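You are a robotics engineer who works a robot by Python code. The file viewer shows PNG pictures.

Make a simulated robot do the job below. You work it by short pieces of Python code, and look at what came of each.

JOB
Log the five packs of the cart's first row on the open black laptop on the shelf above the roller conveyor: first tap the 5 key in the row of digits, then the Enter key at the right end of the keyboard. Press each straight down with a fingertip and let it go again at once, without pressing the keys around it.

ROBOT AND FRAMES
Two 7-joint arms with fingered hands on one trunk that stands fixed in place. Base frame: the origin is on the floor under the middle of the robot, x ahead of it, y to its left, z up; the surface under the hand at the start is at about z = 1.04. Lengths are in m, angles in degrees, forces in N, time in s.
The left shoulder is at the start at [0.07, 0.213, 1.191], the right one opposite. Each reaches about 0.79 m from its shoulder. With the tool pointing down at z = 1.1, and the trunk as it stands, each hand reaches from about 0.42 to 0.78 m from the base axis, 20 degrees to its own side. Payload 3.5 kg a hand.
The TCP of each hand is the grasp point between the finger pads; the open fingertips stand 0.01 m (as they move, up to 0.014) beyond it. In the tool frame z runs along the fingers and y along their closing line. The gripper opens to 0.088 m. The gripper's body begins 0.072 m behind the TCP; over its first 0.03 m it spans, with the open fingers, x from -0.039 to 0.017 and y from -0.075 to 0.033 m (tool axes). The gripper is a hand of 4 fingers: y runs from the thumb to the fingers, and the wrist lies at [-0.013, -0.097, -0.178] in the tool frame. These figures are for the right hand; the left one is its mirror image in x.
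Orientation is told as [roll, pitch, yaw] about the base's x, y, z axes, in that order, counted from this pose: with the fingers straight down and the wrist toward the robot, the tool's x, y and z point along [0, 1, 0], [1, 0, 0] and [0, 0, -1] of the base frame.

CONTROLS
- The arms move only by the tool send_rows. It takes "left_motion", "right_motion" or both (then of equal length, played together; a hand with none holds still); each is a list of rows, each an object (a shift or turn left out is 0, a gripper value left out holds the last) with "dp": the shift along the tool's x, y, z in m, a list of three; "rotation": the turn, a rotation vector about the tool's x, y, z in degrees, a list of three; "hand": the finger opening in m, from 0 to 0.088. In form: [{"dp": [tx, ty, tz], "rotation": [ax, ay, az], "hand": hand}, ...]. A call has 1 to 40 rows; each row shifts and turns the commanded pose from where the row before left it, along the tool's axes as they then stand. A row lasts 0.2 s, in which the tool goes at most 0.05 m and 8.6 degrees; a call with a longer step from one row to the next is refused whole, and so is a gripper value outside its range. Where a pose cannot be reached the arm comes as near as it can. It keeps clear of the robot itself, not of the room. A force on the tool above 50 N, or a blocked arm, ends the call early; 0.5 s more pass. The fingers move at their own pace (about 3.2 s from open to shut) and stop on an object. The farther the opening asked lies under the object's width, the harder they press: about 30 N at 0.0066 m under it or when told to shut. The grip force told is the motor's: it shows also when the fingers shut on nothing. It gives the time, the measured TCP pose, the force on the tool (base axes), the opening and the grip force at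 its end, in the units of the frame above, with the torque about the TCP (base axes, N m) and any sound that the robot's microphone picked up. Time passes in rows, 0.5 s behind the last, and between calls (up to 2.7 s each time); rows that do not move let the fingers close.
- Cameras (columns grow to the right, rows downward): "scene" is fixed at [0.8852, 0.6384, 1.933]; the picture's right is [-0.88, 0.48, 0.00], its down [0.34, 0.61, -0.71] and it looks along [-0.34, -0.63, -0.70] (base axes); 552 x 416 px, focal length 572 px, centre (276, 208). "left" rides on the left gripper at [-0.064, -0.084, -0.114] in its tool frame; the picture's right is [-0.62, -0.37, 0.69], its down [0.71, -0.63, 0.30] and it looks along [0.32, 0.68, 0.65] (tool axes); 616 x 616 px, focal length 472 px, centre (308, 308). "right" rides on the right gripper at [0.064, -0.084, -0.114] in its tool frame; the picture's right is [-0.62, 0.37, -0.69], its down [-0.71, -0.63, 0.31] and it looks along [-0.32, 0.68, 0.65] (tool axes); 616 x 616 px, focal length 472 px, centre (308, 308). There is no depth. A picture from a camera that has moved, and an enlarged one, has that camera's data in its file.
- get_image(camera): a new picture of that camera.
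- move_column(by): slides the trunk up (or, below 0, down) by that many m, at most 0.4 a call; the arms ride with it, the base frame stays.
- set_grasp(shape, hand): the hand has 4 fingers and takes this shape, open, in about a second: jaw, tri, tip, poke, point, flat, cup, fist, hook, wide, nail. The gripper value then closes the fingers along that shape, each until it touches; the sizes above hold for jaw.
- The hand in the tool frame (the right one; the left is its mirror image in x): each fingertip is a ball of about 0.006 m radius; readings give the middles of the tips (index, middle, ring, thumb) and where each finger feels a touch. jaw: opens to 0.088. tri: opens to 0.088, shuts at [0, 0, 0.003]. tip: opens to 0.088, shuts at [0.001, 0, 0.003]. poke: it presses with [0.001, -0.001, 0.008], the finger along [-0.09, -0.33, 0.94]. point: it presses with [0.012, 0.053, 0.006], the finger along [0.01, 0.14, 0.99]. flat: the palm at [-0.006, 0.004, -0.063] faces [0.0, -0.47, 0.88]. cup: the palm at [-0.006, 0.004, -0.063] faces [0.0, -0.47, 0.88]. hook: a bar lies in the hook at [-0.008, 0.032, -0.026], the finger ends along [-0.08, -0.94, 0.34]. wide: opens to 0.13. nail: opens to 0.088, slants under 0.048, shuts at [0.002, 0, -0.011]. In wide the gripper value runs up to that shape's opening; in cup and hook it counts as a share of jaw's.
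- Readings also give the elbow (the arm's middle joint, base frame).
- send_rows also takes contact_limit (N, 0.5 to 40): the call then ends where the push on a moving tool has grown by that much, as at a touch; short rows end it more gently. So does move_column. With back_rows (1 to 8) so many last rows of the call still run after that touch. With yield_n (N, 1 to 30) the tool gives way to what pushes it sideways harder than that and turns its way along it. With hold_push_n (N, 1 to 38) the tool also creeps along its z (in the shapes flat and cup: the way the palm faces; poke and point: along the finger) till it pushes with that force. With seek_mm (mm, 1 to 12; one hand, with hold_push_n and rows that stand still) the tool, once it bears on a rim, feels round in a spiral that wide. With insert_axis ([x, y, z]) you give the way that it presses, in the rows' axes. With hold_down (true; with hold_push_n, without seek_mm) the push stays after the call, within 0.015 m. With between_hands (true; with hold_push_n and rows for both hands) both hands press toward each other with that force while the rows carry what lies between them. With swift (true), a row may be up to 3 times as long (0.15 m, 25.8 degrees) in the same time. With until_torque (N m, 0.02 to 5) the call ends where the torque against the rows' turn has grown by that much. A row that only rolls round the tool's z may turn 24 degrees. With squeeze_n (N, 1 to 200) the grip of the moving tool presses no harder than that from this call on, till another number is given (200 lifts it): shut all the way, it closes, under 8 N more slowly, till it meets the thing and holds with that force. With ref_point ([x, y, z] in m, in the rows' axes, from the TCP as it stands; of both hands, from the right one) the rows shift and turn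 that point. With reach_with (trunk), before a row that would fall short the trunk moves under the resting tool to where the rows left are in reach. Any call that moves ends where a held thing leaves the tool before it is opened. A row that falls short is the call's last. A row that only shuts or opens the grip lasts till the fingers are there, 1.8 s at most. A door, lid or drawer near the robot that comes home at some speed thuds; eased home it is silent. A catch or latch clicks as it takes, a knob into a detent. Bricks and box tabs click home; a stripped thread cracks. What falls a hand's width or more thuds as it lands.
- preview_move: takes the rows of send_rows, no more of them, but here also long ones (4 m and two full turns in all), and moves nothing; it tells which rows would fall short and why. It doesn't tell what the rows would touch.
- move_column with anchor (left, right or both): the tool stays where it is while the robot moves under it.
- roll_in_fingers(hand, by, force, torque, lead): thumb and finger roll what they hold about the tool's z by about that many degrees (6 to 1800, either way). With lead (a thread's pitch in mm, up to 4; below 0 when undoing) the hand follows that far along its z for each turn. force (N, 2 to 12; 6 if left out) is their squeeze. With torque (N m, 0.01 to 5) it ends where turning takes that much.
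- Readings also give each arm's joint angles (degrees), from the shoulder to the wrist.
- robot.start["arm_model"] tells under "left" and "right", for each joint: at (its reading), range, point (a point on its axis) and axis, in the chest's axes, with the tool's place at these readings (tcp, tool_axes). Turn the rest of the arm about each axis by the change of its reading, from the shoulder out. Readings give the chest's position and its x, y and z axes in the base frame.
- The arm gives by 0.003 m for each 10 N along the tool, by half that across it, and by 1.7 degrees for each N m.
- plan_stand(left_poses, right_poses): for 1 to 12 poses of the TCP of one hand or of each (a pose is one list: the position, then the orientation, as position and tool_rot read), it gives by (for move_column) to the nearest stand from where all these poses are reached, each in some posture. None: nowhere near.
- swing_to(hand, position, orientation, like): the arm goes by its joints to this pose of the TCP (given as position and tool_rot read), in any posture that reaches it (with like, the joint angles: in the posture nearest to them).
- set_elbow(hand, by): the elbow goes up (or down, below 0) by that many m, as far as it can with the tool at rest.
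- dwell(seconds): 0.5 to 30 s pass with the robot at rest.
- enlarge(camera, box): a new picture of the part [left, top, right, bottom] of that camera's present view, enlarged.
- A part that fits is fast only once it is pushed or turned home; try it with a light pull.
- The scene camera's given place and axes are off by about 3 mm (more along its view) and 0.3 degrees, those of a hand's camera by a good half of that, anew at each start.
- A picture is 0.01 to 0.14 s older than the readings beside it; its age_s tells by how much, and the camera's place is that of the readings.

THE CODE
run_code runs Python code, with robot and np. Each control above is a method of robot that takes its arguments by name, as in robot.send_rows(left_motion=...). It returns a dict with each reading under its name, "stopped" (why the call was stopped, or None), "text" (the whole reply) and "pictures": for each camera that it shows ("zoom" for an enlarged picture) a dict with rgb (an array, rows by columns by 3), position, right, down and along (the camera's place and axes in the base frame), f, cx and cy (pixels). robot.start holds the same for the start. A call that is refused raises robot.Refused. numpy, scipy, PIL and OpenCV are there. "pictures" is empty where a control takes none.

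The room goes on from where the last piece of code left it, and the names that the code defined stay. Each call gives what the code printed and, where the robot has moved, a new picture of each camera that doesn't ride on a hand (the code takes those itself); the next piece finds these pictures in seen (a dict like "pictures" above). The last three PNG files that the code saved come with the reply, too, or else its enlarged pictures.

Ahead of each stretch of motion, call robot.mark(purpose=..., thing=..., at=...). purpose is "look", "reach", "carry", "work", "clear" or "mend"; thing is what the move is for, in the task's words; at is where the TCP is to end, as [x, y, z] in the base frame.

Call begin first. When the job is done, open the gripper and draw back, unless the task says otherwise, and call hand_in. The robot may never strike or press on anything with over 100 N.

Request:
begin()

```text
The code runs in /workdir/runs/start0.
time: 0.0
left_position: [0.5332, 0.1777, 1.3278]
left_tool_rot: [0.0, 0.1, -0.1]
left_wrist_force: [0.1, -0.6, 0.2]
left_ft_torque: [0.0, 0.01, -0.01]
left_gripper_width: 0.0875
left_grip_force: 0.0
left_shape: jaw
left_fingertips: [[-0.0049, 0.0487, 0.0018], [0.0088, 0.0497, 0.0031], [0.0228, 0.0496, 0.0002], [-0.0002, -0.0496, 0.0006]]
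left_joint angles: [168.1, 9.1, 24.2, 79.3, 38.1, -49.2, -20.6]
left_elbow: [0.1569, 0.2497, 1.4721]
right_position: [0.4954, -0.2623, 1.2528]
right_tool_rot: [0.0, 0.1, 0.0]
right_wrist_force: [-0.9, 0.4, 0.2]
right_ft_torque: [0.02, -0.02, -0.02]
right_gripper_width: 0.0875
right_grip_force: 0.0
right_shape: jaw
right_fingertips: [[0.005, 0.0488, 0.0025], [-0.0089, 0.0498, 0.0028], [-0.0237, 0.0496, -0.0004], [0.0001, -0.0503, 0.0009]]
right_joint angles: [169.1, 33.9, 34.3, 98.9, 56.4, -29.1, -33.2]
right_elbow: [0.1424, -0.3645, 1.4368]
trunk travel left (down, up): [-0.754, 0.086]
chest position: [0.0031, -0.0017, 1.1903]
chest axes: [[1.0, -0.0002, -0.0025], [0.0002, 1.0, 0.0005], [0.0025, -0.0005, 1.0]]
at 0 s; pictures: scene
```

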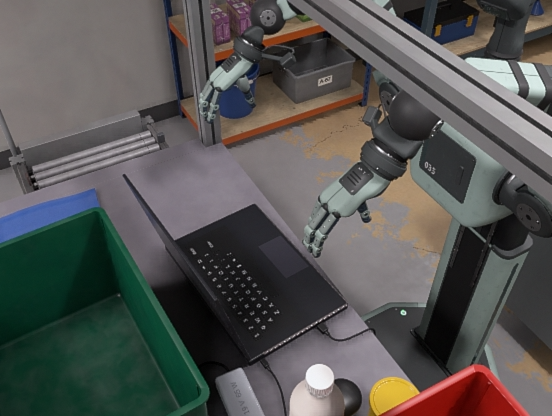

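```python
from PIL import Image
import json
def save(p,name,scale=1):
    im=Image.fromarray(np.asarray(p['rgb']).astype(np.uint8))
    if scale!=1: im=im.resize((int(im.width*scale),int(im.height*scale)),Image.LANCZOS)
    im.save(name)
def info(p): return {k:(np.round(v,4).tolist() if not isinstance(v,str) else v) for k,v in p.items() if k!='rgb'}
print(robot.start.keys())
S0=robot.start['pictures']['scene'];print(info(S0))
L0=robot.get_image(camera='left')['pictures']['left'];print(info(L0));save(L0,'L0.png')
R0=robot.get_image(camera='right')['pictures']['right'];print(info(R0));save(R0,'R0.png')
Z0=robot.enlarge(camera='scene',box=[160,200,360,380])['pictures']['zoom'];print(info(Z0),Z0['rgb'].shape);save(Z0,'Z0.png')
print(robot.start['arm_model'])
```

```text
dict_keys(['stopped', 'text', 'time', 'left_position', 'left_tool_rot', 'left_wrist_force', 'left_ft_torque', 'left_gripper_width', 'left_grip_force', 'left_shape', 'left_fingertips', 'left_joint angles', 'left_elbow', 'right_position', 'right_tool_rot', 'right_wrist_force', 'right_ft_torque', 'right_gripper_width', 'right_grip_force', 'right_shape', 'right_fingertips', 'right_joint angles', 'right_elbow', 'trunk travel left (down, up)', 'chest position', 'chest axes', 'pictures', 'arm_model'])
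{'position': [0.8852, 0.6384, 1.933], 'right': [-0.8763, 0.4818, 0.0], 'down': [0.3376, 0.614, -0.7134], 'along': [-0.3437, -0.6251, -0.7007], 'f': 571.5, 'cx': 276.0, 'cy': 208.0, 'age_s': 0.124}
{'position': [0.4492, 0.1138, 1.4397], 'right': [-0.3694, -0.6191, -0.6931], 'down': [-0.6312, 0.7145, -0.3017], 'along': [0.682, 0.3259, -0.6547], 'f': 472.5, 'cx': 308.0, 'cy': 308.0, 'age_s': 0.134}
{'position': [0.4153, -0.1994, 1.368], 'right': [0.3686, -0.6208, 0.6919], 'down': [-0.6301, -0.7141, -0.3051], 'along': [0.6835, -0.3234, -0.6544], 'f': 472.5, 'cx': 308.0, 'cy': 308.0, 'age_s': 0.13}
{'position': [0.8852, 0.6384, 1.933], 'right': [-0.8763, 0.4818, 0.0], 'down': [0.3376, 0.614, -0.7134], 'along': [-0.3437, -0.6251, -0.7007], 'f': 1320.7, 'cx': 313.0, 'cy': 18.5, 'age_s': 0.124} (416, 552, 3)
{'left': {'at': [168.07, 9.06, 24.16, 79.28, 38.06, -49.18, -20.59], 'range': [[-66.0, 170.0], [-23.0, 147.0], [-147.0, 147.0], [2.0, 144.0], [-84.0, 84.0], [-115.0, 115.0], [-172.0, 172.0]], 'point': [[0.067, 0.146, 0.0003], [0.067, 0.2135, 0.0002], [0.0849, 0.2275, 0.0858], [0.1528, 0.2484, 0.2819], [0.3593, 0.1736, 0.3231], [0.4287, 0.1928, 0.3164], [0.4619, 0.1928, 0.2726]], 'axis': [[0.0, -1.0, 0.0005], [-0.9789, 0.0001, 0.2042], [-0.2017, -0.1579, -0.9666], [0.3712, 0.9009, -0.2247], [0.0296, 0.2304, 0.9727], [0.2799, -0.9361, 0.2132], [-0.6049, 0.0005, 0.7963]], 'slides': [False, False, False, False, False, False, False], 'tcp': [0.5262, 0.1801, 0.139], 'tool_axes': [[0.0002, 1.0, -0.0005], [1.0, -0.0002, 0.0038], [0.0038, -0.0005, -1.0]]}, 'right': {'at': [169.13, 33.93, 34.31, 98.92, 56.37, -29.11, -33.24], 'range': [[-66.0, 170.0], [-23.0, 147.0], [-147.0, 147.0], [2.0, 144.0], [-84.0, 84.0], [-115.0, 115.0], [-172.0, 172.0]], 'point': [[0.067, -0.1448, 0.0004], [0.067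, -0.2123, 0.0004], [0.0807, -0.2617, 0.0726], [0.1378, -0.3633, 0.2456], [0.3313, -0.2556, 0.2755], [0.3929, -0.2749, 0.243], [0.4262, -0.275, 0.1992]], 'axis': [[0.0, -1.0, 0.0005], [0.9825, -0.0001, -0.1861], [0.1544, -0.5578, 0.8155], [-0.468, 0.6857, 0.5575], [-0.2874, 0.4785, -0.8297], [-0.4366, -0.8365, -0.3312], [0.605, -0.0006, -0.7963]], 'slides': [False, False, False, False, False, False, False], 'tcp': [0.4905, -0.2625, 0.0656], 'tool_axes': [[0.0002, 1.0, -0.0005], [1.0, -0.0002, 0.0039], [0.0039, -0.0005, -1.0]]}}
at 0 s; pictures: L0.png, R0.png, Z0.png
```

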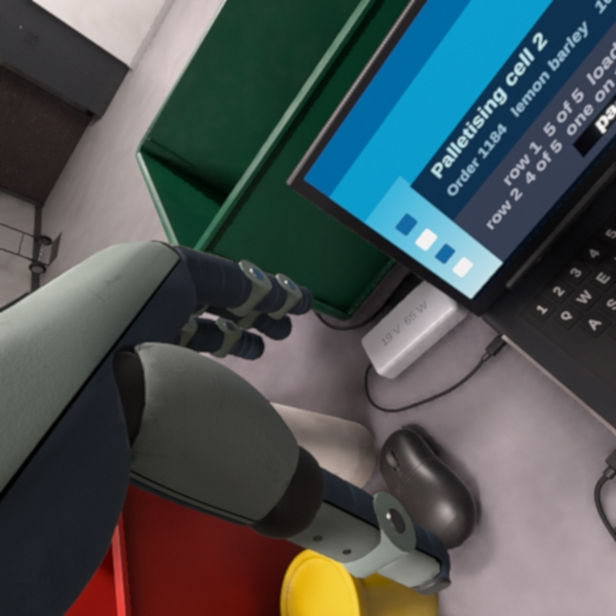

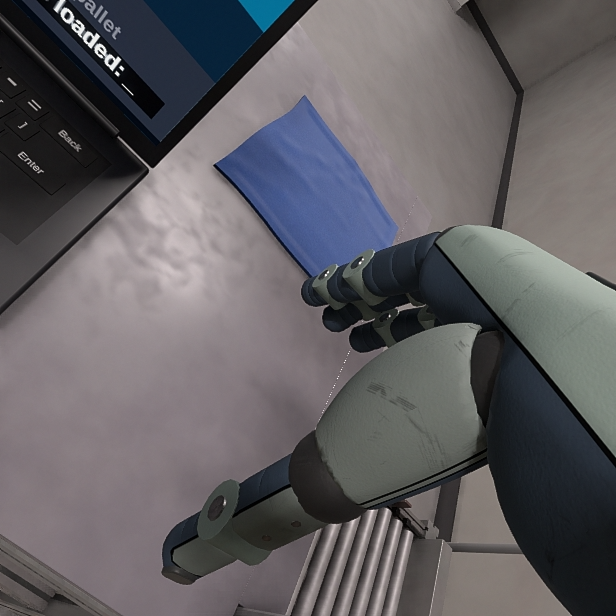

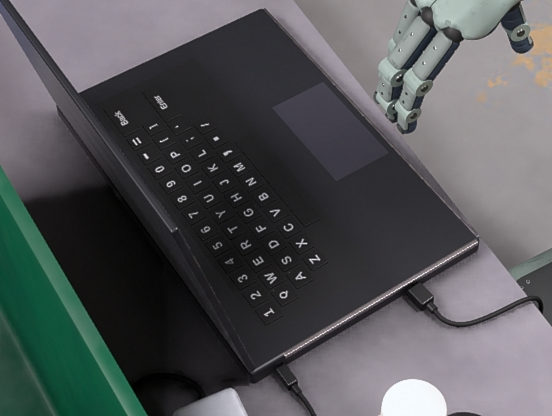

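```python
Z1=robot.enlarge(camera='scene',box=[180,230,300,350])['pictures']['zoom'];print(info(Z1),Z1['rgb'].shape);save(Z1,'Z1.png',2)
ZL=robot.enlarge(camera='left',box=[476,210,616,350])['pictures']['zoom'];print(info(ZL),ZL['rgb'].shape);save(ZL,'ZL.png')
ZR=robot.enlarge(camera='right',box=[0,60,160,220])['pictures']['zoom'];print(info(ZR),ZR['rgb'].shape);save(ZR,'ZR.png')
```

```text
{'position': [0.8852, 0.6384, 1.933], 'right': [-0.8763, 0.4818, 0.0], 'down': [0.3376, 0.614, -0.7134], 'along': [-0.3437, -0.6251, -0.7007], 'f': 1981.1, 'cx': 400.8, 'cy': -76.3, 'age_s': 0.124} (416, 552, 3)
{'position': [0.4492, 0.1138, 1.4397], 'right': [-0.3694, -0.6191, -0.6931], 'down': [-0.6312, 0.7145, -0.3017], 'along': [0.682, 0.3259, -0.6547], 'f': 2079.2, 'cx': -739.2, 'cy': 431.2, 'age_s': 0.134} (616, 616, 3)
{'position': [0.4153, -0.1994, 1.368], 'right': [0.3686, -0.6208, 0.6919], 'down': [-0.6301, -0.7141, -0.3051], 'along': [0.6835, -0.3234, -0.6544], 'f': 1819.3, 'cx': 1185.8, 'cy': 954.8, 'age_s': 0.13} (616, 616, 3)
at 0 s; pictures: Z1.png, ZL.png, ZR.png
```

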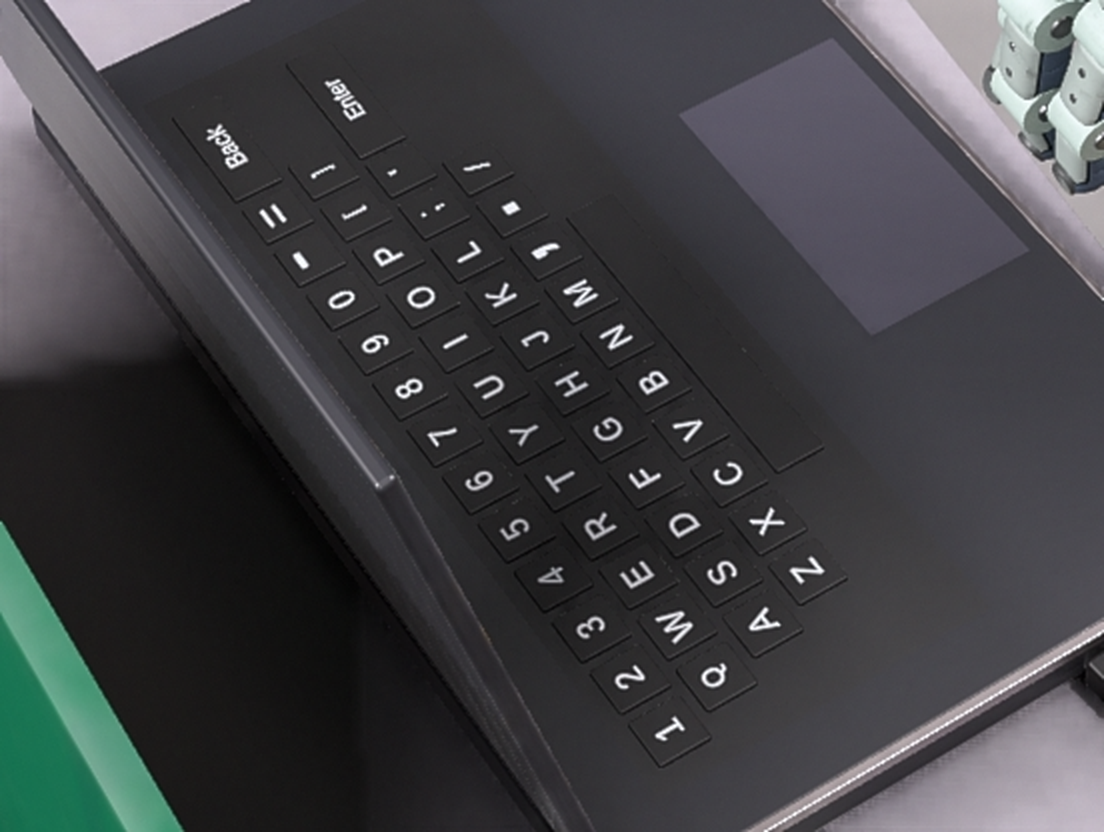

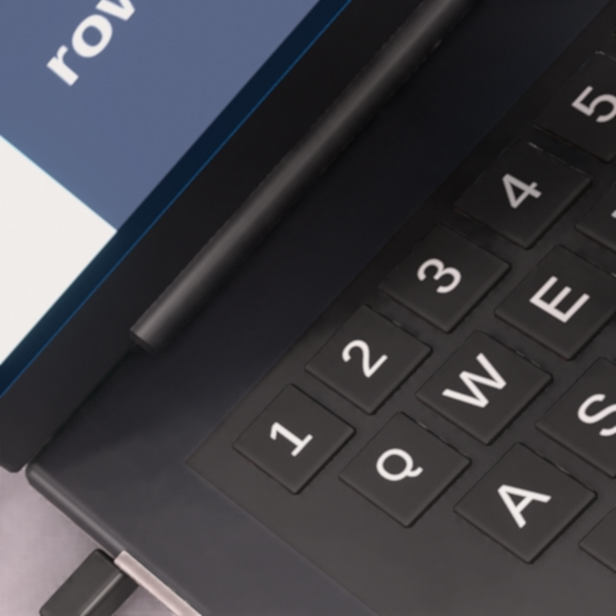

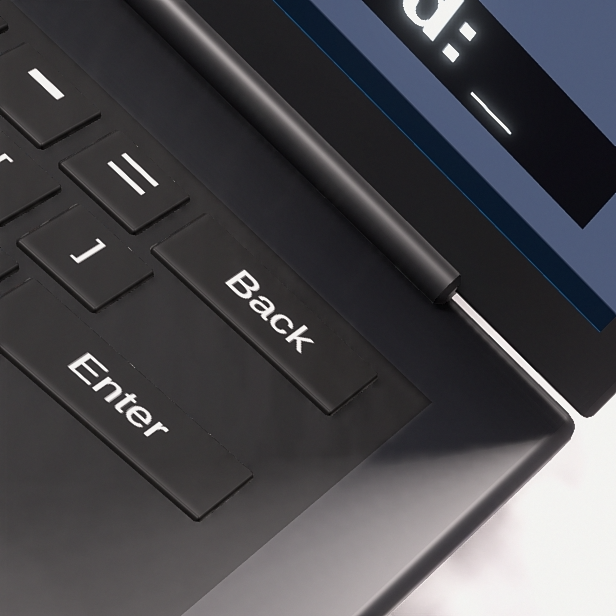

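```python
def ray(p,u,v):
    d=np.array(p['along'])+np.array(p['right'])*(u-p['cx'])/p['f']+np.array(p['down'])*(v-p['cy'])/p['f']
    return np.array(p['position'],float),d/np.linalg.norm(d)
def tri(*rs):
    A=np.zeros((3,3));b=np.zeros(3)
    for o,d in rs:
        M=np.eye(3)-np.outer(d,d);A+=M;b+=M@o
    x=np.linalg.solve(A,b)
    return x,[np.linalg.norm(np.cross(x-o,d)) for o,d in rs]
def proj(p,X):
    d=np.array(X)-np.array(p['position']);z=d@np.array(p['along'])
    return np.array([p['cx']+p['f']*(d@np.array(p['right']))/z,p['cy']+p['f']*(d@np.array(p['down']))/z])
def onz(p,u,v,z):
    o,d=ray(p,u,v);return o+d*(z-o[2])/d[2]
sc={'1':(669,729),'2':(629,677),'3':(591,626),'4':(552,576),'5':(515,528),'6':(479,481),'7':(443,434),'8':(409,388),'9':(374,343),'0':(341,300),'-':(303,260),'=':(273,216),'Back':(226,146),'Enter':(345,100),']':(323,171),'Q':(714,676),'W':(675,625),'E':(637,575),'A':(763,620),'S':(722,570),'Z':(807,570),'M':(580,293),'P':(387,256),'T':(562,479),'G':(608,428)}
lf={'1':(293,437),'2':(365,357),'3':(440,274),'4':(521,191),'5':(598,103),'Q':(401,465),'W':(479,383),'E':(560,298),'A':(523,501)}
rt={'-':(46,84),'=':(133,174),']':(88,251),'Back':(269,311),'Enter':(118,397)}
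for k in lf:
    x,e=tri(ray(Z1,sc[k][0]/2,sc[k][1]/2),ray(ZL,*lf[k]));print(k,x.round(4),np.round(e,4))
for k in rt:
    x,e=tri(ray(Z1,sc[k][0]/2,sc[k][1]/2),ray(ZR,*rt[k]));print(k,x.round(4),np.round(e,4))
print('screen top left',tri(ray(Z1,388/2,482/2),ray(L0,289,182)))
```

```text
1 [0.6407 0.122  1.054 ] [0.0003 0.0003]
2 [0.6426 0.1032 1.0543] [0.0003 0.0003]
3 [0.6443 0.0844 1.0547] [0.0004 0.0004]
4 [0.646 0.065 1.054] [0.0001 0.0001]
5 [0.6481 0.0464 1.0545] [0.0003 0.0003]
Q [0.623  0.1133 1.054 ] [0.0004 0.0004]
W [0.6246 0.0945 1.0542] [0.0003 0.0003]
E [0.6262 0.0756 1.0544] [0.0004 0.0004]
A [0.6037 0.1048 1.0549] [0.0003 0.0003]
- [ 0.6622 -0.0647  1.0581] [0.0013 0.0013]
= [ 0.6629 -0.0839  1.0578] [0.0011 0.0011]
] [ 0.6434 -0.0925  1.058 ] [0.001 0.001]
Back [ 0.6642 -0.115   1.0578] [0.0009 0.0009]
Enter [ 0.6263 -0.1153  1.0574] [0.0011 0.0011]
screen top left (array([0.72328476, 0.16525893, 1.266034  ]), [np.float64(0.0007981735478324773), np.float64(0.0007981735478326346)])
at 0 s; pictures: none, as the robot has not moved
```

```python
from scipy.optimize import least_squares
from scipy.spatial.transform import Rotation as Rot
B=np.array([[0,1,0],[1,0,0],[0,0,-1.]]).T
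def Rtool(rpy): return Rot.from_euler('xyz',rpy,degrees=True).as_matrix()@B
def adj(p,dp,dr):
    # error in the camera's own axes
    C=np.array([p['right'],p['down'],p['along']]).T
    C2=C@Rot.from_rotvec(dr).as_matrix()
    q=dict(p);q['position']=np.array(p['position'])+C@dp;q['right'],q['down'],q['along']=C2.T
    return q
obs=[('s',Z1,{k:(v[0]/2,v[1]/2) for k,v in sc.items()},0.8),('l',ZL,lf,2.0),('r',ZR,rt,2.0)]
def fit(obs,pitch=None):
    names=sorted({k for o in obs for k in o[2]})
    x0=np.zeros(19+2*len(names));x0[18]=1.056
    for i,k in enumerate(names):
        o=[o for o in obs if k in o[2]][0]
        x0[19+2*i:21+2*i]=onz(o[1],*o[2][k],1.056)[:2]
    ci={'s':0,'l':6,'r':12}
    sig=np.r_[[.002,.002,.004],[np.radians(.2)]*3,([.0012,.0012,.002]+[np.radians(.12)]*3)*2]
    def P(x,k):
        i=names.index(k);return np.r_[x[19+2*i:21+2*i],x[18]]
    def res(x):
        r=list(x[:18]/sig)
        for c,p,pts,s in obs:
            q=adj(p,x[ci[c]:ci[c]+3],x[ci[c]+3:ci[c]+6])
            for k,uv in pts.items(): r+=list((proj(q,P(x,k))-uv)/s)
        if pitch: r.append((np.linalg.norm(P(x,'1')-P(x,'0'))-9*pitch)/0.0003)
        return np.array(r)
    s=least_squares(res,x0,x_scale=0.001)
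    cov=np.linalg.inv(s.jac.T@s.jac)
    return {k:P(s.x,k) for k in names},s,np.sqrt(np.diag(cov))
for pitch in (None,0.019):
    K,s,sd=fit(obs,pitch);print(pitch,s.cost,K['5'].round(4),K['Enter'].round(4),sd[18],np.linalg.norm(K['1']-K['0'])/9,s.x[:18].round(4))
d=K['1']-K['0'];print('yaw',np.degrees(np.arctan2(-d[0],d[1])))
def rows_between(p0,R0,poses):
    rows=[];p=np.array(p0,float);R=R0
    for p1,R1 in poses:
        rows.append({'dp':(R.T@(p1-p)).tolist(),'rotation':Rot.from_matrix(R.T@R1).as_rotvec(degrees=True).tolist()})
        p=np.array(p1,float);R=R1
    return rows
tipL=np.array([-0.012,0.053,0.006])
p0=np.array(robot.start['left_position']);R0t=Rtool(robot.start['left_tool_rot'])
for rpy in ([0,0,0],[0,8,0],[0,8,-15],[0,5,-25]):
    R=Rtool(rpy);print(rpy,'finger',(R@np.array([-0.01,.14,.99])).round(3))
    ps=[(K['5']+[0,0,.04]-R@tipL,R),(K['5']-[0,0,.004]-R@tipL,R),(K['5']+[0,0,.03]-R@tipL,R),(K['Enter']+[0,0,.03]-R@tipL,R),(K['Enter']-[0,0,.004]-R@tipL,R)]
    print(robot.preview_move(left_motion=rows_between(p0,R0t,ps))['text'])
```

```text
None 4.1251275935334775 [0.6488 0.0471 1.0573] [ 0.6256 -0.1163  1.0573] 0.0024689831490531168 0.018929643870609202 [-0.0002 -0.0003  0.0017  0.0005 -0.0007 -0.0004 -0.001  -0.0005  0.0005
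  0.0005 -0.0013 -0.0005 -0.0007  0.0008 -0.0001 -0.0008 -0.0007 -0.0011]
0.019 4.34694071753786 [0.6491 0.0471 1.0567] [ 0.626  -0.1165  1.0567] 0.0022806329906334614 0.018993000169169466 [-0.0002 -0.0001  0.0003  0.0003 -0.0009 -0.0002 -0.0011 -0.0004  0.0005
  0.0005 -0.0014 -0.0004 -0.0006  0.001   0.0001 -0.001  -0.0006 -0.0012]
yaw 5.523249435099394
[0, 0, 0] finger [ 0.14 -0.01 -0.99]
every row is in reach
left fingertips at the last pose, as now bent (base frame): [[0.621, -0.108, 1.056], [0.622, -0.094, 1.055], [0.622, -0.08, 1.058], [0.522, -0.103, 1.057]]
[0, 8, 0] finger [ 0.001 -0.01  -1.   ]
left hand would fall short: row 4, 5 (row 4: the arm would meet the robot's body; short by 0.021 m and 0.0 degrees; the last pose is in reach with the trunk moved by 0.05 m; with reach_with the robot looks for a place from which the rows are in reach)
left fingertips at the last pose, as now bent (base frame): [[0.622, -0.108, 1.057], [0.622, -0.094, 1.056], [0.623, -0.08, 1.059], [0.524, -0.103, 1.072]]
[0, 8, -15] finger [-0.002 -0.01  -1.   ]
every row is in reach
left fingertips at the last pose, as now bent (base frame): [[0.624, -0.107, 1.057], [0.628, -0.094, 1.056], [0.632, -0.08, 1.059], [0.53, -0.077, 1.072]]
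[0, 5, -25] finger [ 0.044 -0.032 -0.998]
every row is in reach
left fingertips at the last pose, as now bent (base frame): [[0.625, -0.107, 1.057], [0.631, -0.094, 1.056], [0.638, -0.082, 1.059], [0.537, -0.061, 1.066]]
at 0 s; pictures: scene
```

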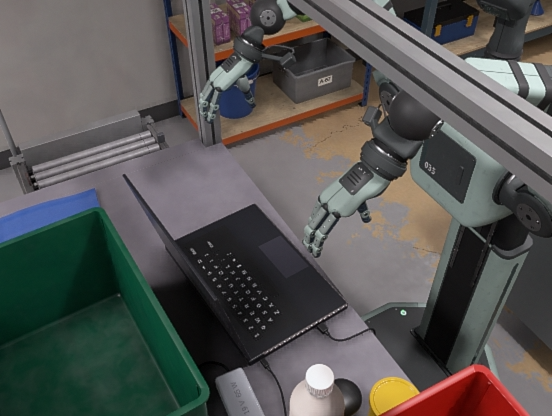

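```python
Rk=Rtool([0,8,-20])
ps=[(K['5']+[0,0,.03]-Rk@tipL,Rk),(K['5']-[0,0,.006]-Rk@tipL,Rk),(K['5']+[0,0,.03]-Rk@tipL,Rk),(K['Enter']+[0,0,.03]-Rk@tipL,Rk),(K['Enter']-[0,0,.006]-Rk@tipL,Rk)]
t=robot.preview_move(left_motion=rows_between(p0,R0t,ps))['text'];print(t)
assert 'every row is in reach' in t
def smooth(p0,R0,p1,R1,n):
    rv=Rot.from_matrix(R0.T@R1).as_rotvec();out=[]
    for i in range(1,n+1):
        s=i/n;s=3*s*s-2*s**3
        out.append((p0+(p1-p0)*s,R0@Rot.from_rotvec(rv*s).as_matrix()))
    return out
hover=K['5']+[0,0,.03]-Rk@tipL
robot.mark(purpose='reach',thing='the 5 key',at=hover.tolist())
r=robot.set_grasp(shape='point',hand='left');print(r['text'])
r=robot.send_rows(left_motion=rows_between(p0,R0t,smooth(p0,R0t,hover,Rk,10)));print(r['text'])
cmd=hover.copy();print(hover)
L1=robot.get_image(camera='left')['pictures']['left'];save(L1,'L1.png')
Z2=robot.enlarge(camera='scene',box=[180,230,300,350])['pictures']['zoom'];save(Z2,'Z2.png',2)
```

```text
every row is in reach
left fingertips at the last pose, as now bent (base frame): [[0.624, -0.107, 1.055], [0.63, -0.094, 1.054], [0.635, -0.081, 1.057], [0.534, -0.069, 1.07]]
time: 1.6
left_position: [0.5333, 0.1779, 1.3278]
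left_tool_rot: [0.1, 0.1, -0.1]
left_wrist_force: [0.5, -0.3, -0.2]
left_ft_torque: [-0.03, 0.02, 0.01]
left_gripper_width: 0.0001
left_grip_force: 0.1
left_shape: point
left_fingertips: [[-0.0125, 0.0546, -0.0018], [0.0084, -0.0064, -0.046], [0.0213, -0.009, -0.0486], [-0.0158, 0.028, -0.0226]]
left_joint angles: [168.0, 9.0, 24.1, 79.1, 38.0, -49.3, -20.7]
left_elbow: [0.1555, 0.2498, 1.4722]
right_position: [0.4949, -0.2621, 1.2531]
right_tool_rot: [0.1, 0.1, 0.0]
right_wrist_force: [-0.1, -0.6, -0.3]
right_ft_torque: [-0.02, 0.02, -0.02]
right_gripper_width: 0.0876
right_grip_force: 0.1
right_shape: jaw
right_fingertips: [[0.005, 0.0488, 0.0025], [-0.0089, 0.0498, 0.0028], [-0.0237, 0.0496, -0.0004], [0.0001, -0.0503, 0.0009]]
right_joint angles: [169.2, 33.9, 34.3, 98.9, 56.4, -29.2, -33.2]
right_elbow: [0.1424, -0.3645, 1.4368]
trunk travel left (down, up): [-0.754, 0.086]
chest position: [0.003, -0.0017, 1.1903]
chest axes: [[1.0, 0.0, -0.0025], [0.0, 1.0, 0.0005], [0.0025, -0.0005, 1.0]]
time: 4.7
left_position: [0.6027, 0.0793, 1.0999]
left_tool_rot: [0.0, 7.9, -19.9]
left_wrist_force: [-0.4, -0.7, -0.1]
left_ft_torque: [0.0, 0.02, 0.01]
left_gripper_width: 0.0001
left_grip_force: 0.1
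left_shape: point
left_fingertips: [[-0.0117, 0.0513, -0.001], [0.0079, -0.0057, -0.0477], [0.0212, -0.0075, -0.0513], [-0.0146, 0.0252, -0.0224]]
left_joint angles: [138.3, 4.0, 29.0, 79.2, 22.3, -31.0, -22.5]
left_elbow: [0.2891, 0.2207, 1.3911]
right_position: [0.495, -0.2624, 1.253]
right_tool_rot: [0.1, 0.1, 0.0]
right_wrist_force: [0.7, 0.1, -0.2]
right_ft_torque: [-0.02, 0.01, -0.02]
right_gripper_width: 0.0876
right_grip_force: 0.0
right_shape: jaw
right_fingertips: [[0.005, 0.0488, 0.0025], [-0.0089, 0.0498, 0.0028], [-0.0237, 0.0496, -0.0004], [0.0001, -0.0503, 0.0009]]
right_joint angles: [169.3, 34.0, 34.3, 99.1, 56.5, -29.2, -33.2]
right_elbow: [0.1394, -0.3632, 1.4342]
left joints allow a turn about the tool's z of: [70.0, -50.0]
trunk travel left (down, up): [-0.754, 0.086]
chest position: [0.0038, -0.0008, 1.1896]
chest axes: [[1.0, 0.0, -0.003], [0.0, 1.0, 0.0008], [0.003, -0.0008, 1.0]]
[0.60471541 0.07607444 1.09999379]
at 5 s; pictures: scene, L1.png, Z2.png
```

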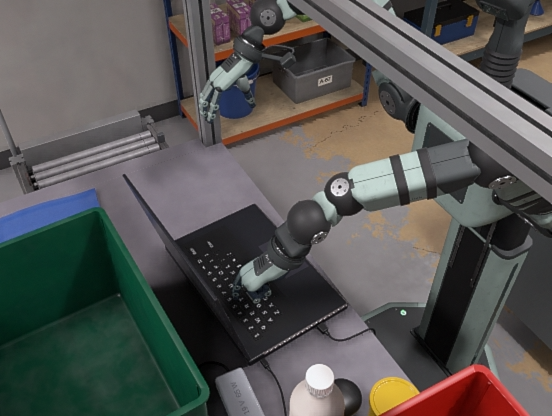

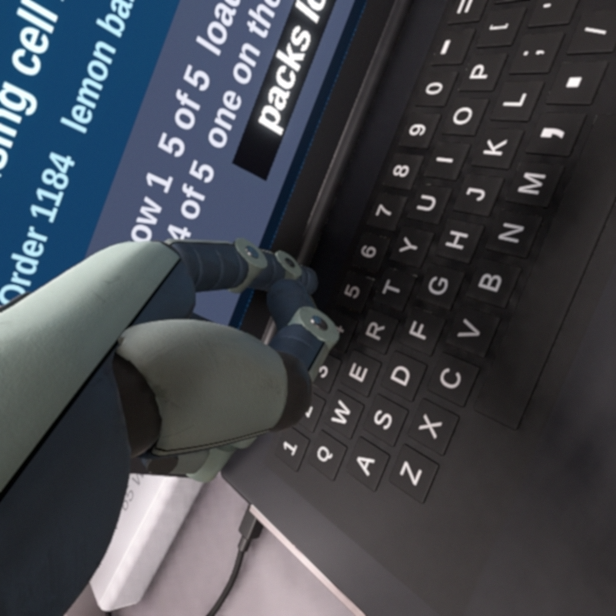

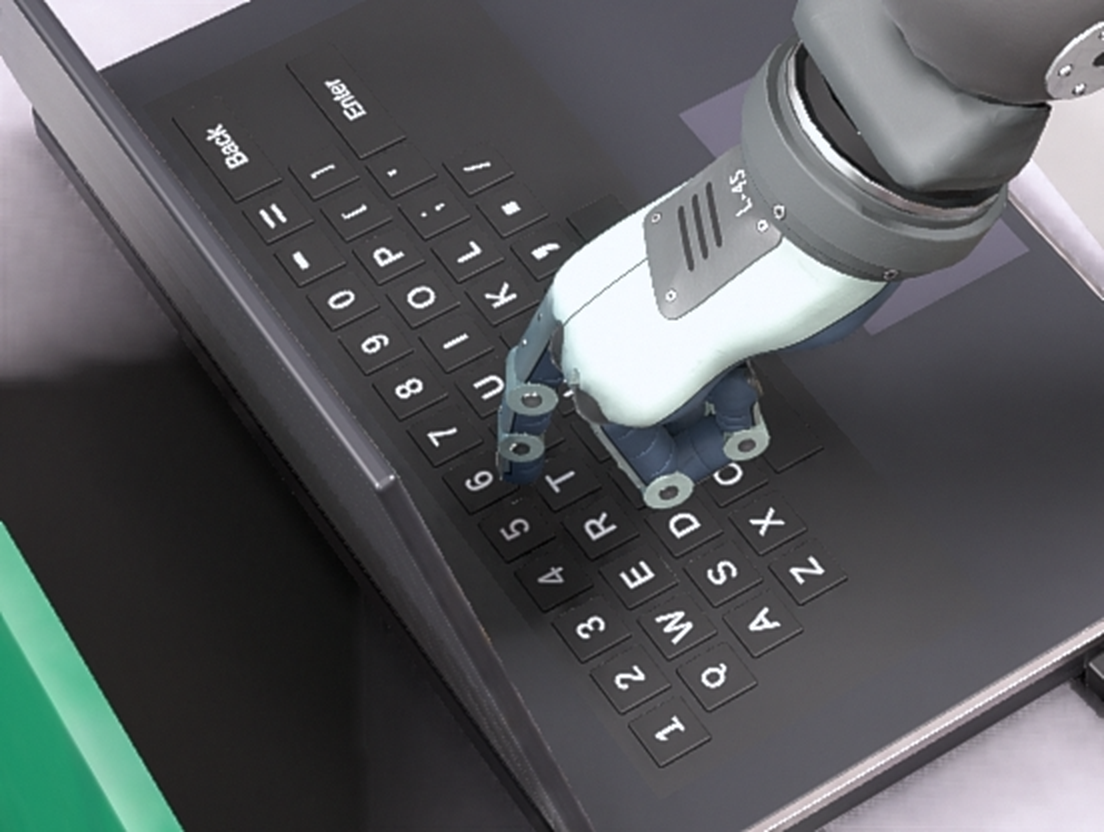

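```python
g=robot.get_image(camera='left');print(g['text']);L1=g['pictures']['left'];print(info(L1))
ZL1=robot.enlarge(camera='left',box=[270,190,450,370])['pictures']['zoom'];save(ZL1,'ZL1.png',1.5)
ZL2=robot.enlarge(camera='left',box=[200,60,616,500])['pictures']['zoom'];save(ZL2,'ZL2.png',1.5)
Z3=robot.enlarge(camera='scene',box=[200,265,290,335])['pictures']['zoom'];save(Z3,'Z3.png',2)
for k in ['5','6','T','G','1','0','M','Z']: print(k,proj(L1,K[k]).round(1))
```

```text
taken
{'position': [0.5177, 0.0398, 1.2241], 'right': [-0.6434, -0.4259, -0.6362], 'down': [-0.3842, 0.8984, -0.2128], 'along': [0.6621, 0.1074, -0.7416], 'f': 472.5, 'cx': 308.0, 'cy': 308.0, 'age_s': 0.133}
5 [349.9 289.5]
6 [365.4 250.2]
T [389.2 286.8]
G [435.8 282.2]
1 [289.3 445.2]
0 [429.4  88. ]
M [526.8 180.5]
Z [409.3 469.5]
at 5 s; pictures: ZL1.png, ZL2.png, Z3.png
```

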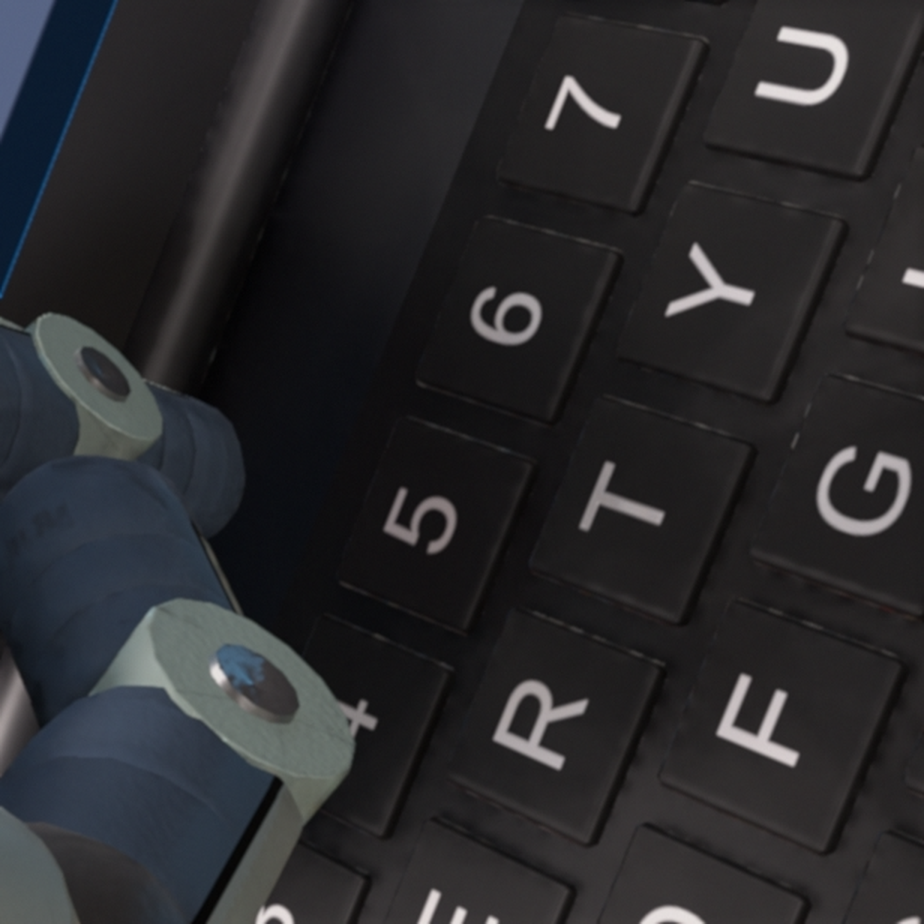

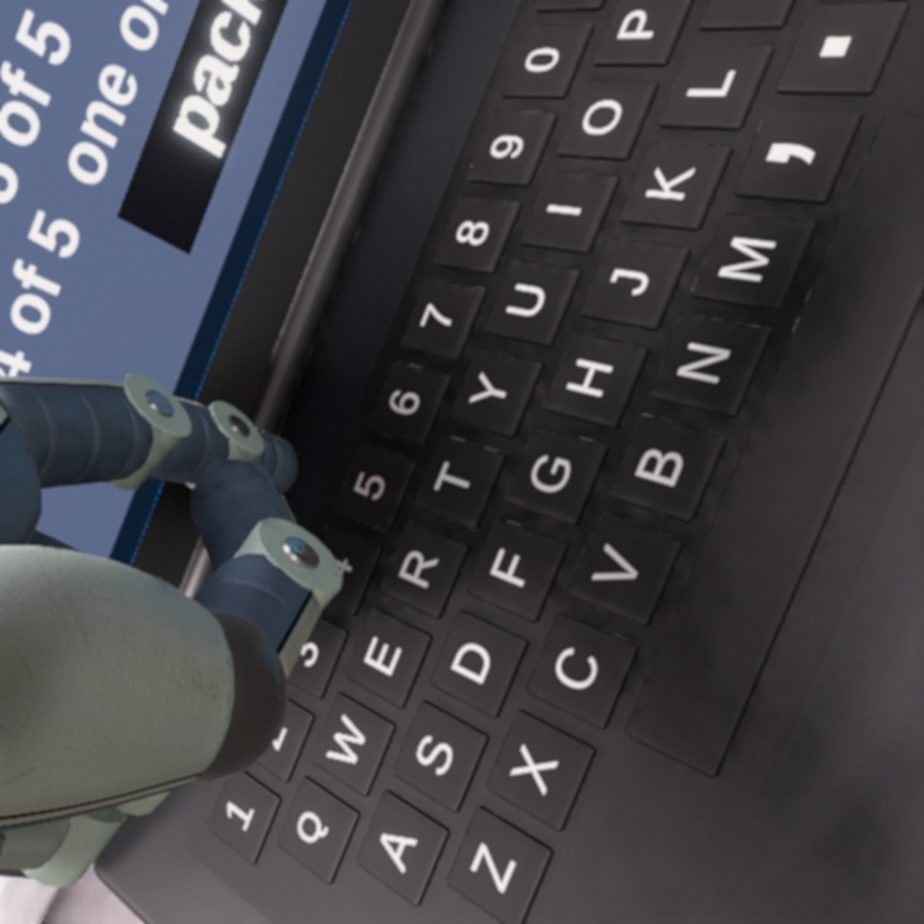

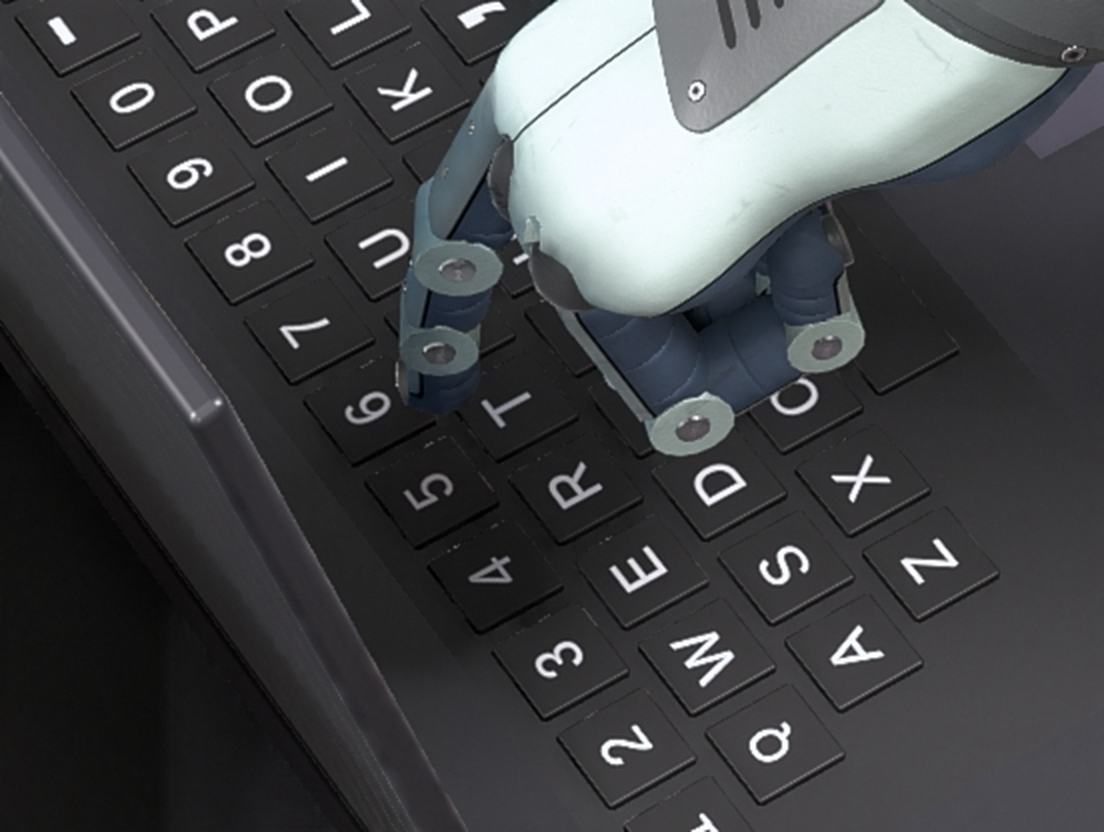

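```python
l2={'0':(542,59),'9':(507,147),'8':(472,233),'7':(437,317),'6':(404,402),'5':(370,486),'1':(240,813),'Q':(313,828),'W':(347,742),'E':(383,657),'A':(399,851),'S':(434,755),'Z':(494,867),'T':(452,478),'G':(551,472),'M':(747,259),'P':(635,24)}
l1={'5':(421,520),'6':(506,316),'7':(584,105),'T':(622,503),'G':(864,490)}
obs2=obs+[('l',ZL2,{k:(v[0]/1.5,v[1]/1.5) for k,v in l2.items()},1.2),('l',ZL1,{k:(v[0]/1.5,v[1]/1.5) for k,v in l1.items()},2.5)]
for pitch in (None,0.019):
    K2,s,sd=fit(obs2,pitch);print(pitch,s.cost,K2['5'].round(4),K2['Enter'].round(4),sd[18],np.linalg.norm(K2['1']-K2['0'])/9,s.x[:18].round(4))
# the tool pose from the hand camera's pose
def C(p): return np.array([p['right'],p['down'],p['along']]).T
Ct=R0t.T@C(L0);ct=R0t.T@(np.array(L0['position'])-p0)
def toolpose(p):
    R=C(p)@Ct.T;return np.array(p['position'])-R@ct,R
pn,Rn=toolpose(L1);print('tool',pn.round(4),Rot.from_matrix(Rn@B.T).as_euler('xyz',degrees=True).round(2),ct)
ft=np.array(r['left_fingertips'])
tips=pn+ft@Rn.T;print(tips.round(4))
zl=adj(ZL1,s.x[6:9],s.x[9:12]);zs=adj(Z3,s.x[0:3],s.x[3:6])
print('tip centre in pictures',proj(zl,tips[0])*1.5,proj(zs,tips[0])*2)
print('radius px',0.006*ZL1['f']*1.5/np.linalg.norm(tips[0]-zl['position']),0.006*Z3['f']*2/np.linalg.norm(tips[0]-zs['position']))
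zk=K2['5'][2]
cs=np.array([onz(zl,u/1.5,v/1.5,zk) for u,v in [(403,415),(531,460),(463,632),(338,583)]]);print(cs.round(4),cs.mean(0).round(4))
zr=adj(ZR,s.x[12:15],s.x[15:18]);z1=adj(Z1,s.x[0:3],s.x[3:6])
ce=np.array([onz(z1,u/2,v/2,zk) for u,v in [(287,62),(330,42),(404,135),(361,156)]]);print(ce.round(4),ce.mean(0).round(4))
print(np.array([onz(zr,u,v,zk) for u,v in [(30,278),(253,472),(196,518)]]).round(4))
```

```text
None 10.26856679047831 [0.6488 0.0476 1.0581] [ 0.6252 -0.1158  1.0581] 0.0016475785263226493 0.01893341385918758 [-0.0004 -0.      0.002   0.0006  0.0002  0.0029 -0.0013 -0.0007  0.0009
 -0.0002 -0.0017 -0.001  -0.0008  0.0005 -0.0006 -0.0005 -0.0009 -0.0009]
0.019 10.584609041870815 [0.6494 0.0477 1.0575] [ 0.6257 -0.116   1.0575] 0.0014832025987474606 0.018989460606596717 [-0.0003  0.0001  0.0004  0.0004 -0.0001  0.003  -0.0012 -0.0007  0.0012
 -0.0001 -0.002  -0.0009 -0.0006  0.0006 -0.0003 -0.0006 -0.0007 -0.0009]
tool [0.6033 0.0768 1.1018] [-1.000e-02  7.940e+00 -1.996e+01] [-0.06404651 -0.08408352 -0.11175342]
[[0.6472 0.0484 1.0957]
 [0.6069 0.0839 1.1498]
 [0.6102 0.0969 1.1536]
 [0.6247 0.0535 1.1205]]
tip centre in pictures [145.63277224 417.60660808] [430.68704555 339.93084052]
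radius px 80.28201014294002 38.77033652013625
[[0.6563 0.0401 1.0575]
 [0.6416 0.0389 1.0575]
 [0.6401 0.0544 1.0575]
 [0.6546 0.0559 1.0575]] [0.6481 0.0473 1.0575]
[[ 0.6347 -0.1379  1.0575]
 [ 0.6201 -0.1391  1.0575]
 [ 0.6163 -0.0945  1.0575]
 [ 0.6308 -0.0932  1.0575]] [ 0.6255 -0.1162  1.0575]
[[ 0.6301 -0.093   1.0575]
 [ 0.6349 -0.1379  1.0575]
 [ 0.6192 -0.1393  1.0575]]
at 5 s; pictures: none, as the robot has not moved
```

```python
zl2=adj(ZL2,s.x[6:9],s.x[9:12])
ax=Rn[:,0]
def joint(uvs,pl,uvl):
    f=lambda x: np.r_[proj(zs,x[:3]+ax*x[3])-np.array(uvs)/2,proj(pl,x[:3]-ax*x[3])-np.array(uvl)/1.5]
    return least_squares(f,[.647,.048,1.11,.007],x_scale=.001).x
dip=joint((438,351),zl,(105,373));pip=joint((457,269),zl2,(160,404))
print('dip',dip.round(4),'pip',pip.round(4),'dir',((dip-pip)[:3]/np.linalg.norm((dip-pip)[:3])).round(3),np.linalg.norm((dip-pip)[:3]))
print('tip ball',tri(ray(zs,438/2,372/2),ray(zl,160/1.5,462/1.5)))
ctn=np.array([-.064,-.084,-.114])
for name,pp in [('reading',np.array(r['left_position'])),('cam nominal',np.array(L1['position'])-Rn@ctn),('cmd',cmd)]:
    tp=pp+Rn@ft[0];print(name,pp.round(4),tp.round(4),(proj(zl,tp)*1.5).round(),(proj(zs,tp)*2).round())
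R1=robot.get_image(camera='right')['pictures']['right'];print(info(R1))
print(robot.preview_move(left_motion=[{'dp':[0,0,0]}])['text'])
Z4=robot.enlarge(camera='left',box=[230,220,370,330])['pictures']['zoom'];save(Z4,'Z4.png',1.5)
save(R1,'R1.png')
```

```text
dip [0.6475 0.0512 1.1028 0.005 ] pip [0.6442 0.0533 1.124  0.0055] dir [ 0.151 -0.1   -0.983] 0.02154202977838201
tip ball (array([0.64778149, 0.05129834, 1.09148875]), [np.float64(0.00019818684524188803), np.float64(0.00019818684524190125)])
reading [0.6027 0.0793 1.0999] [0.6466 0.0509 1.0938] [153. 457.] [442. 357.]
cam nominal [0.6029 0.0769 1.0996] [0.6468 0.0485 1.0935] [168. 428.] [434. 348.]
cmd [0.6047 0.0761 1.1   ] [0.6486 0.0477 1.0939] [154. 409.] [421. 347.]
{'position': [0.4151, -0.1995, 1.3684], 'right': [0.3694, -0.6214, 0.691], 'down': [-0.6304, -0.7139, -0.3051], 'along': [0.6828, -0.3229, -0.6554], 'f': 472.5, 'cx': 308.0, 'cy': 308.0, 'age_s': 0.128}
every row is in reach
left fingertips at the last pose, as now bent (base frame): [[0.648, 0.049, 1.093], [0.607, 0.085, 1.148], [0.61, 0.098, 1.152], [0.625, 0.054, 1.119]]
at 5 s; pictures: scene, Z4.png, R1.png
```

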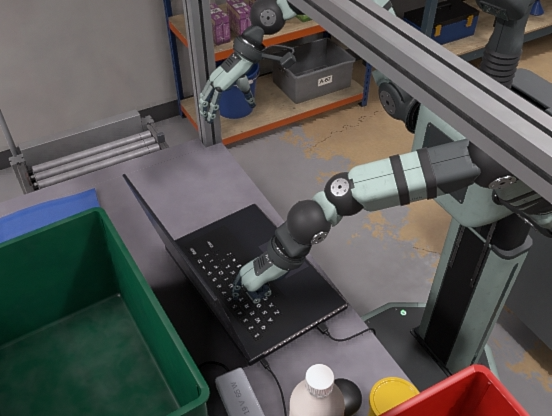

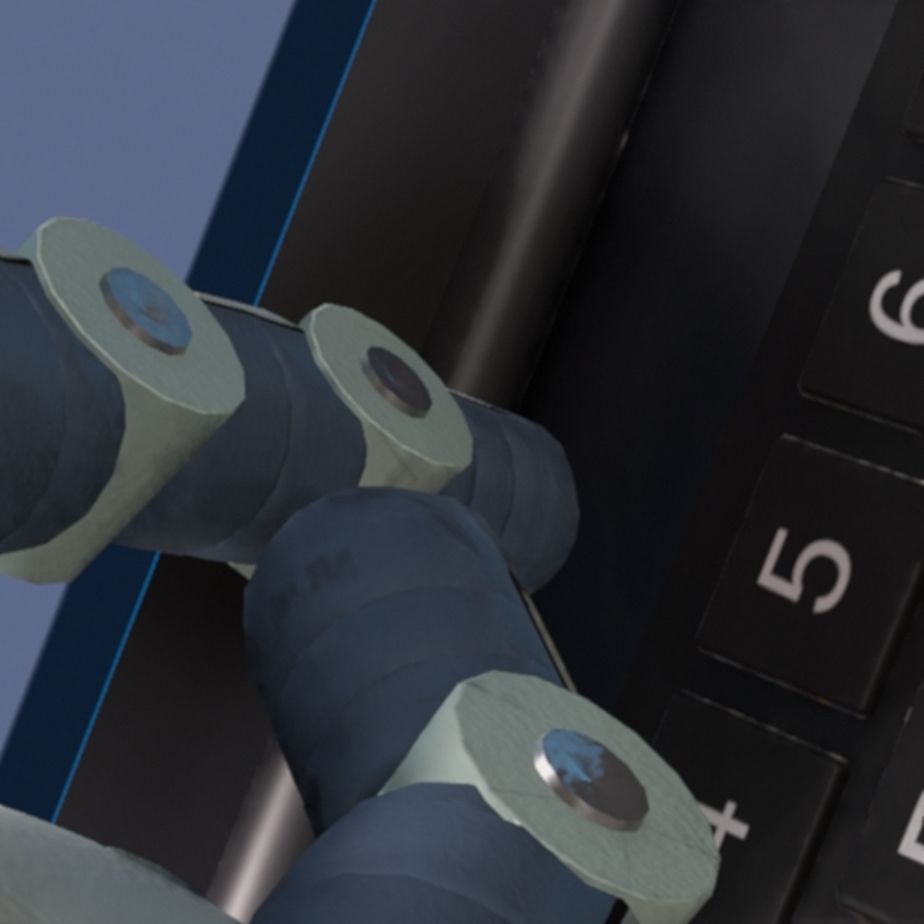

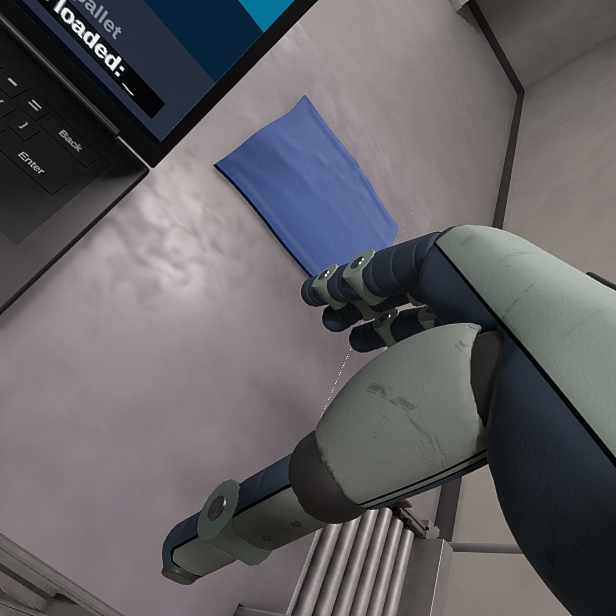

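```python
def steps(ds): return [{'dp':(Rk.T@np.array(d,float)).tolist()} for d in ds]
down=[[0.0003,-0.0013,-0.003],[0.0003,-0.0012,-0.0045],[0,0,-0.0049],[0,0,-0.0049],[0,0,-0.0047],[0,0,-0.004],[0,0,-0.004],[0,0,-0.004]]
up=[[0,0,0.014],[0,0,0.010]]
print(np.sum(down,0))
robot.mark(purpose='work',thing='the 5 key',at=(cmd+np.sum(down,0)).tolist())
r=robot.send_rows(left_motion=steps(down+up),contact_limit=2.5,back_rows=2);print(r['text'])
ZR2=robot.enlarge(camera='right',box=[0,0,220,220])['pictures']['zoom'];save(ZR2,'ZR2.png')
L2=robot.get_image(camera='left')['pictures']['left'];save(L2,'L2.png');print(info(L2))
```

```text
[ 0.0006 -0.0025 -0.034 ]
time: 7.6
left_position: [0.605, 0.0754, 1.0802]
left_tool_rot: [0.0, 7.9, -19.9]
left_wrist_force: [0.5, 0.9, -0.6]
left_ft_torque: [0.0, -0.01, -0.04]
left_gripper_width: 0.0808
left_grip_force: 0.0
left_shape: point
left_fingertips: [[-0.0109, 0.0524, 0.0], [0.0079, -0.0057, -0.0477], [0.0212, -0.0075, -0.0513], [-0.0146, 0.0252, -0.0224]]
left_joint angles: [136.3, 3.7, 28.7, 79.8, 21.6, -28.5, -22.0]
left_elbow: [0.291, 0.2179, 1.3901]
right_position: [0.4959, -0.2655, 1.2543]
right_tool_rot: [0.1, 0.1, 0.0]
right_wrist_force: [-0.2, 0.1, 0.2]
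right_ft_torque: [0.0, 0.02, 0.02]
right_gripper_width: 0.0876
right_grip_force: 0.1
right_shape: jaw
right_fingertips: [[0.005, 0.0488, 0.0025], [-0.0089, 0.0498, 0.0028], [-0.0237, 0.0496, -0.0004], [0.0001, -0.0503, 0.0009]]
right_joint angles: [169.3, 34.0, 34.3, 99.1, 56.5, -29.2, -33.2]
right_elbow: [0.1394, -0.3632, 1.4342]
left joints allow a turn about the tool's z of: [70.0, -50.0]
a touch in row 9; it went on from row 10
trunk travel left (down, up): [-0.754, 0.086]
chest position: [0.0037, -0.0009, 1.1896]
chest axes: [[1.0, 0.0, -0.0029], [0.0, 1.0, 0.0008], [0.0029, -0.0008, 1.0]]
heard: click
{'position': [0.5201, 0.0364, 1.2031], 'right': [-0.6434, -0.4278, -0.6349], 'down': [-0.3852, 0.8976, -0.2144], 'along': [0.6616, 0.1065, -0.7422], 'f': 472.5, 'cx': 308.0, 'cy': 308.0, 'age_s': 0.128}
at 8 s; pictures: scene, ZR2.png, L2.png
```

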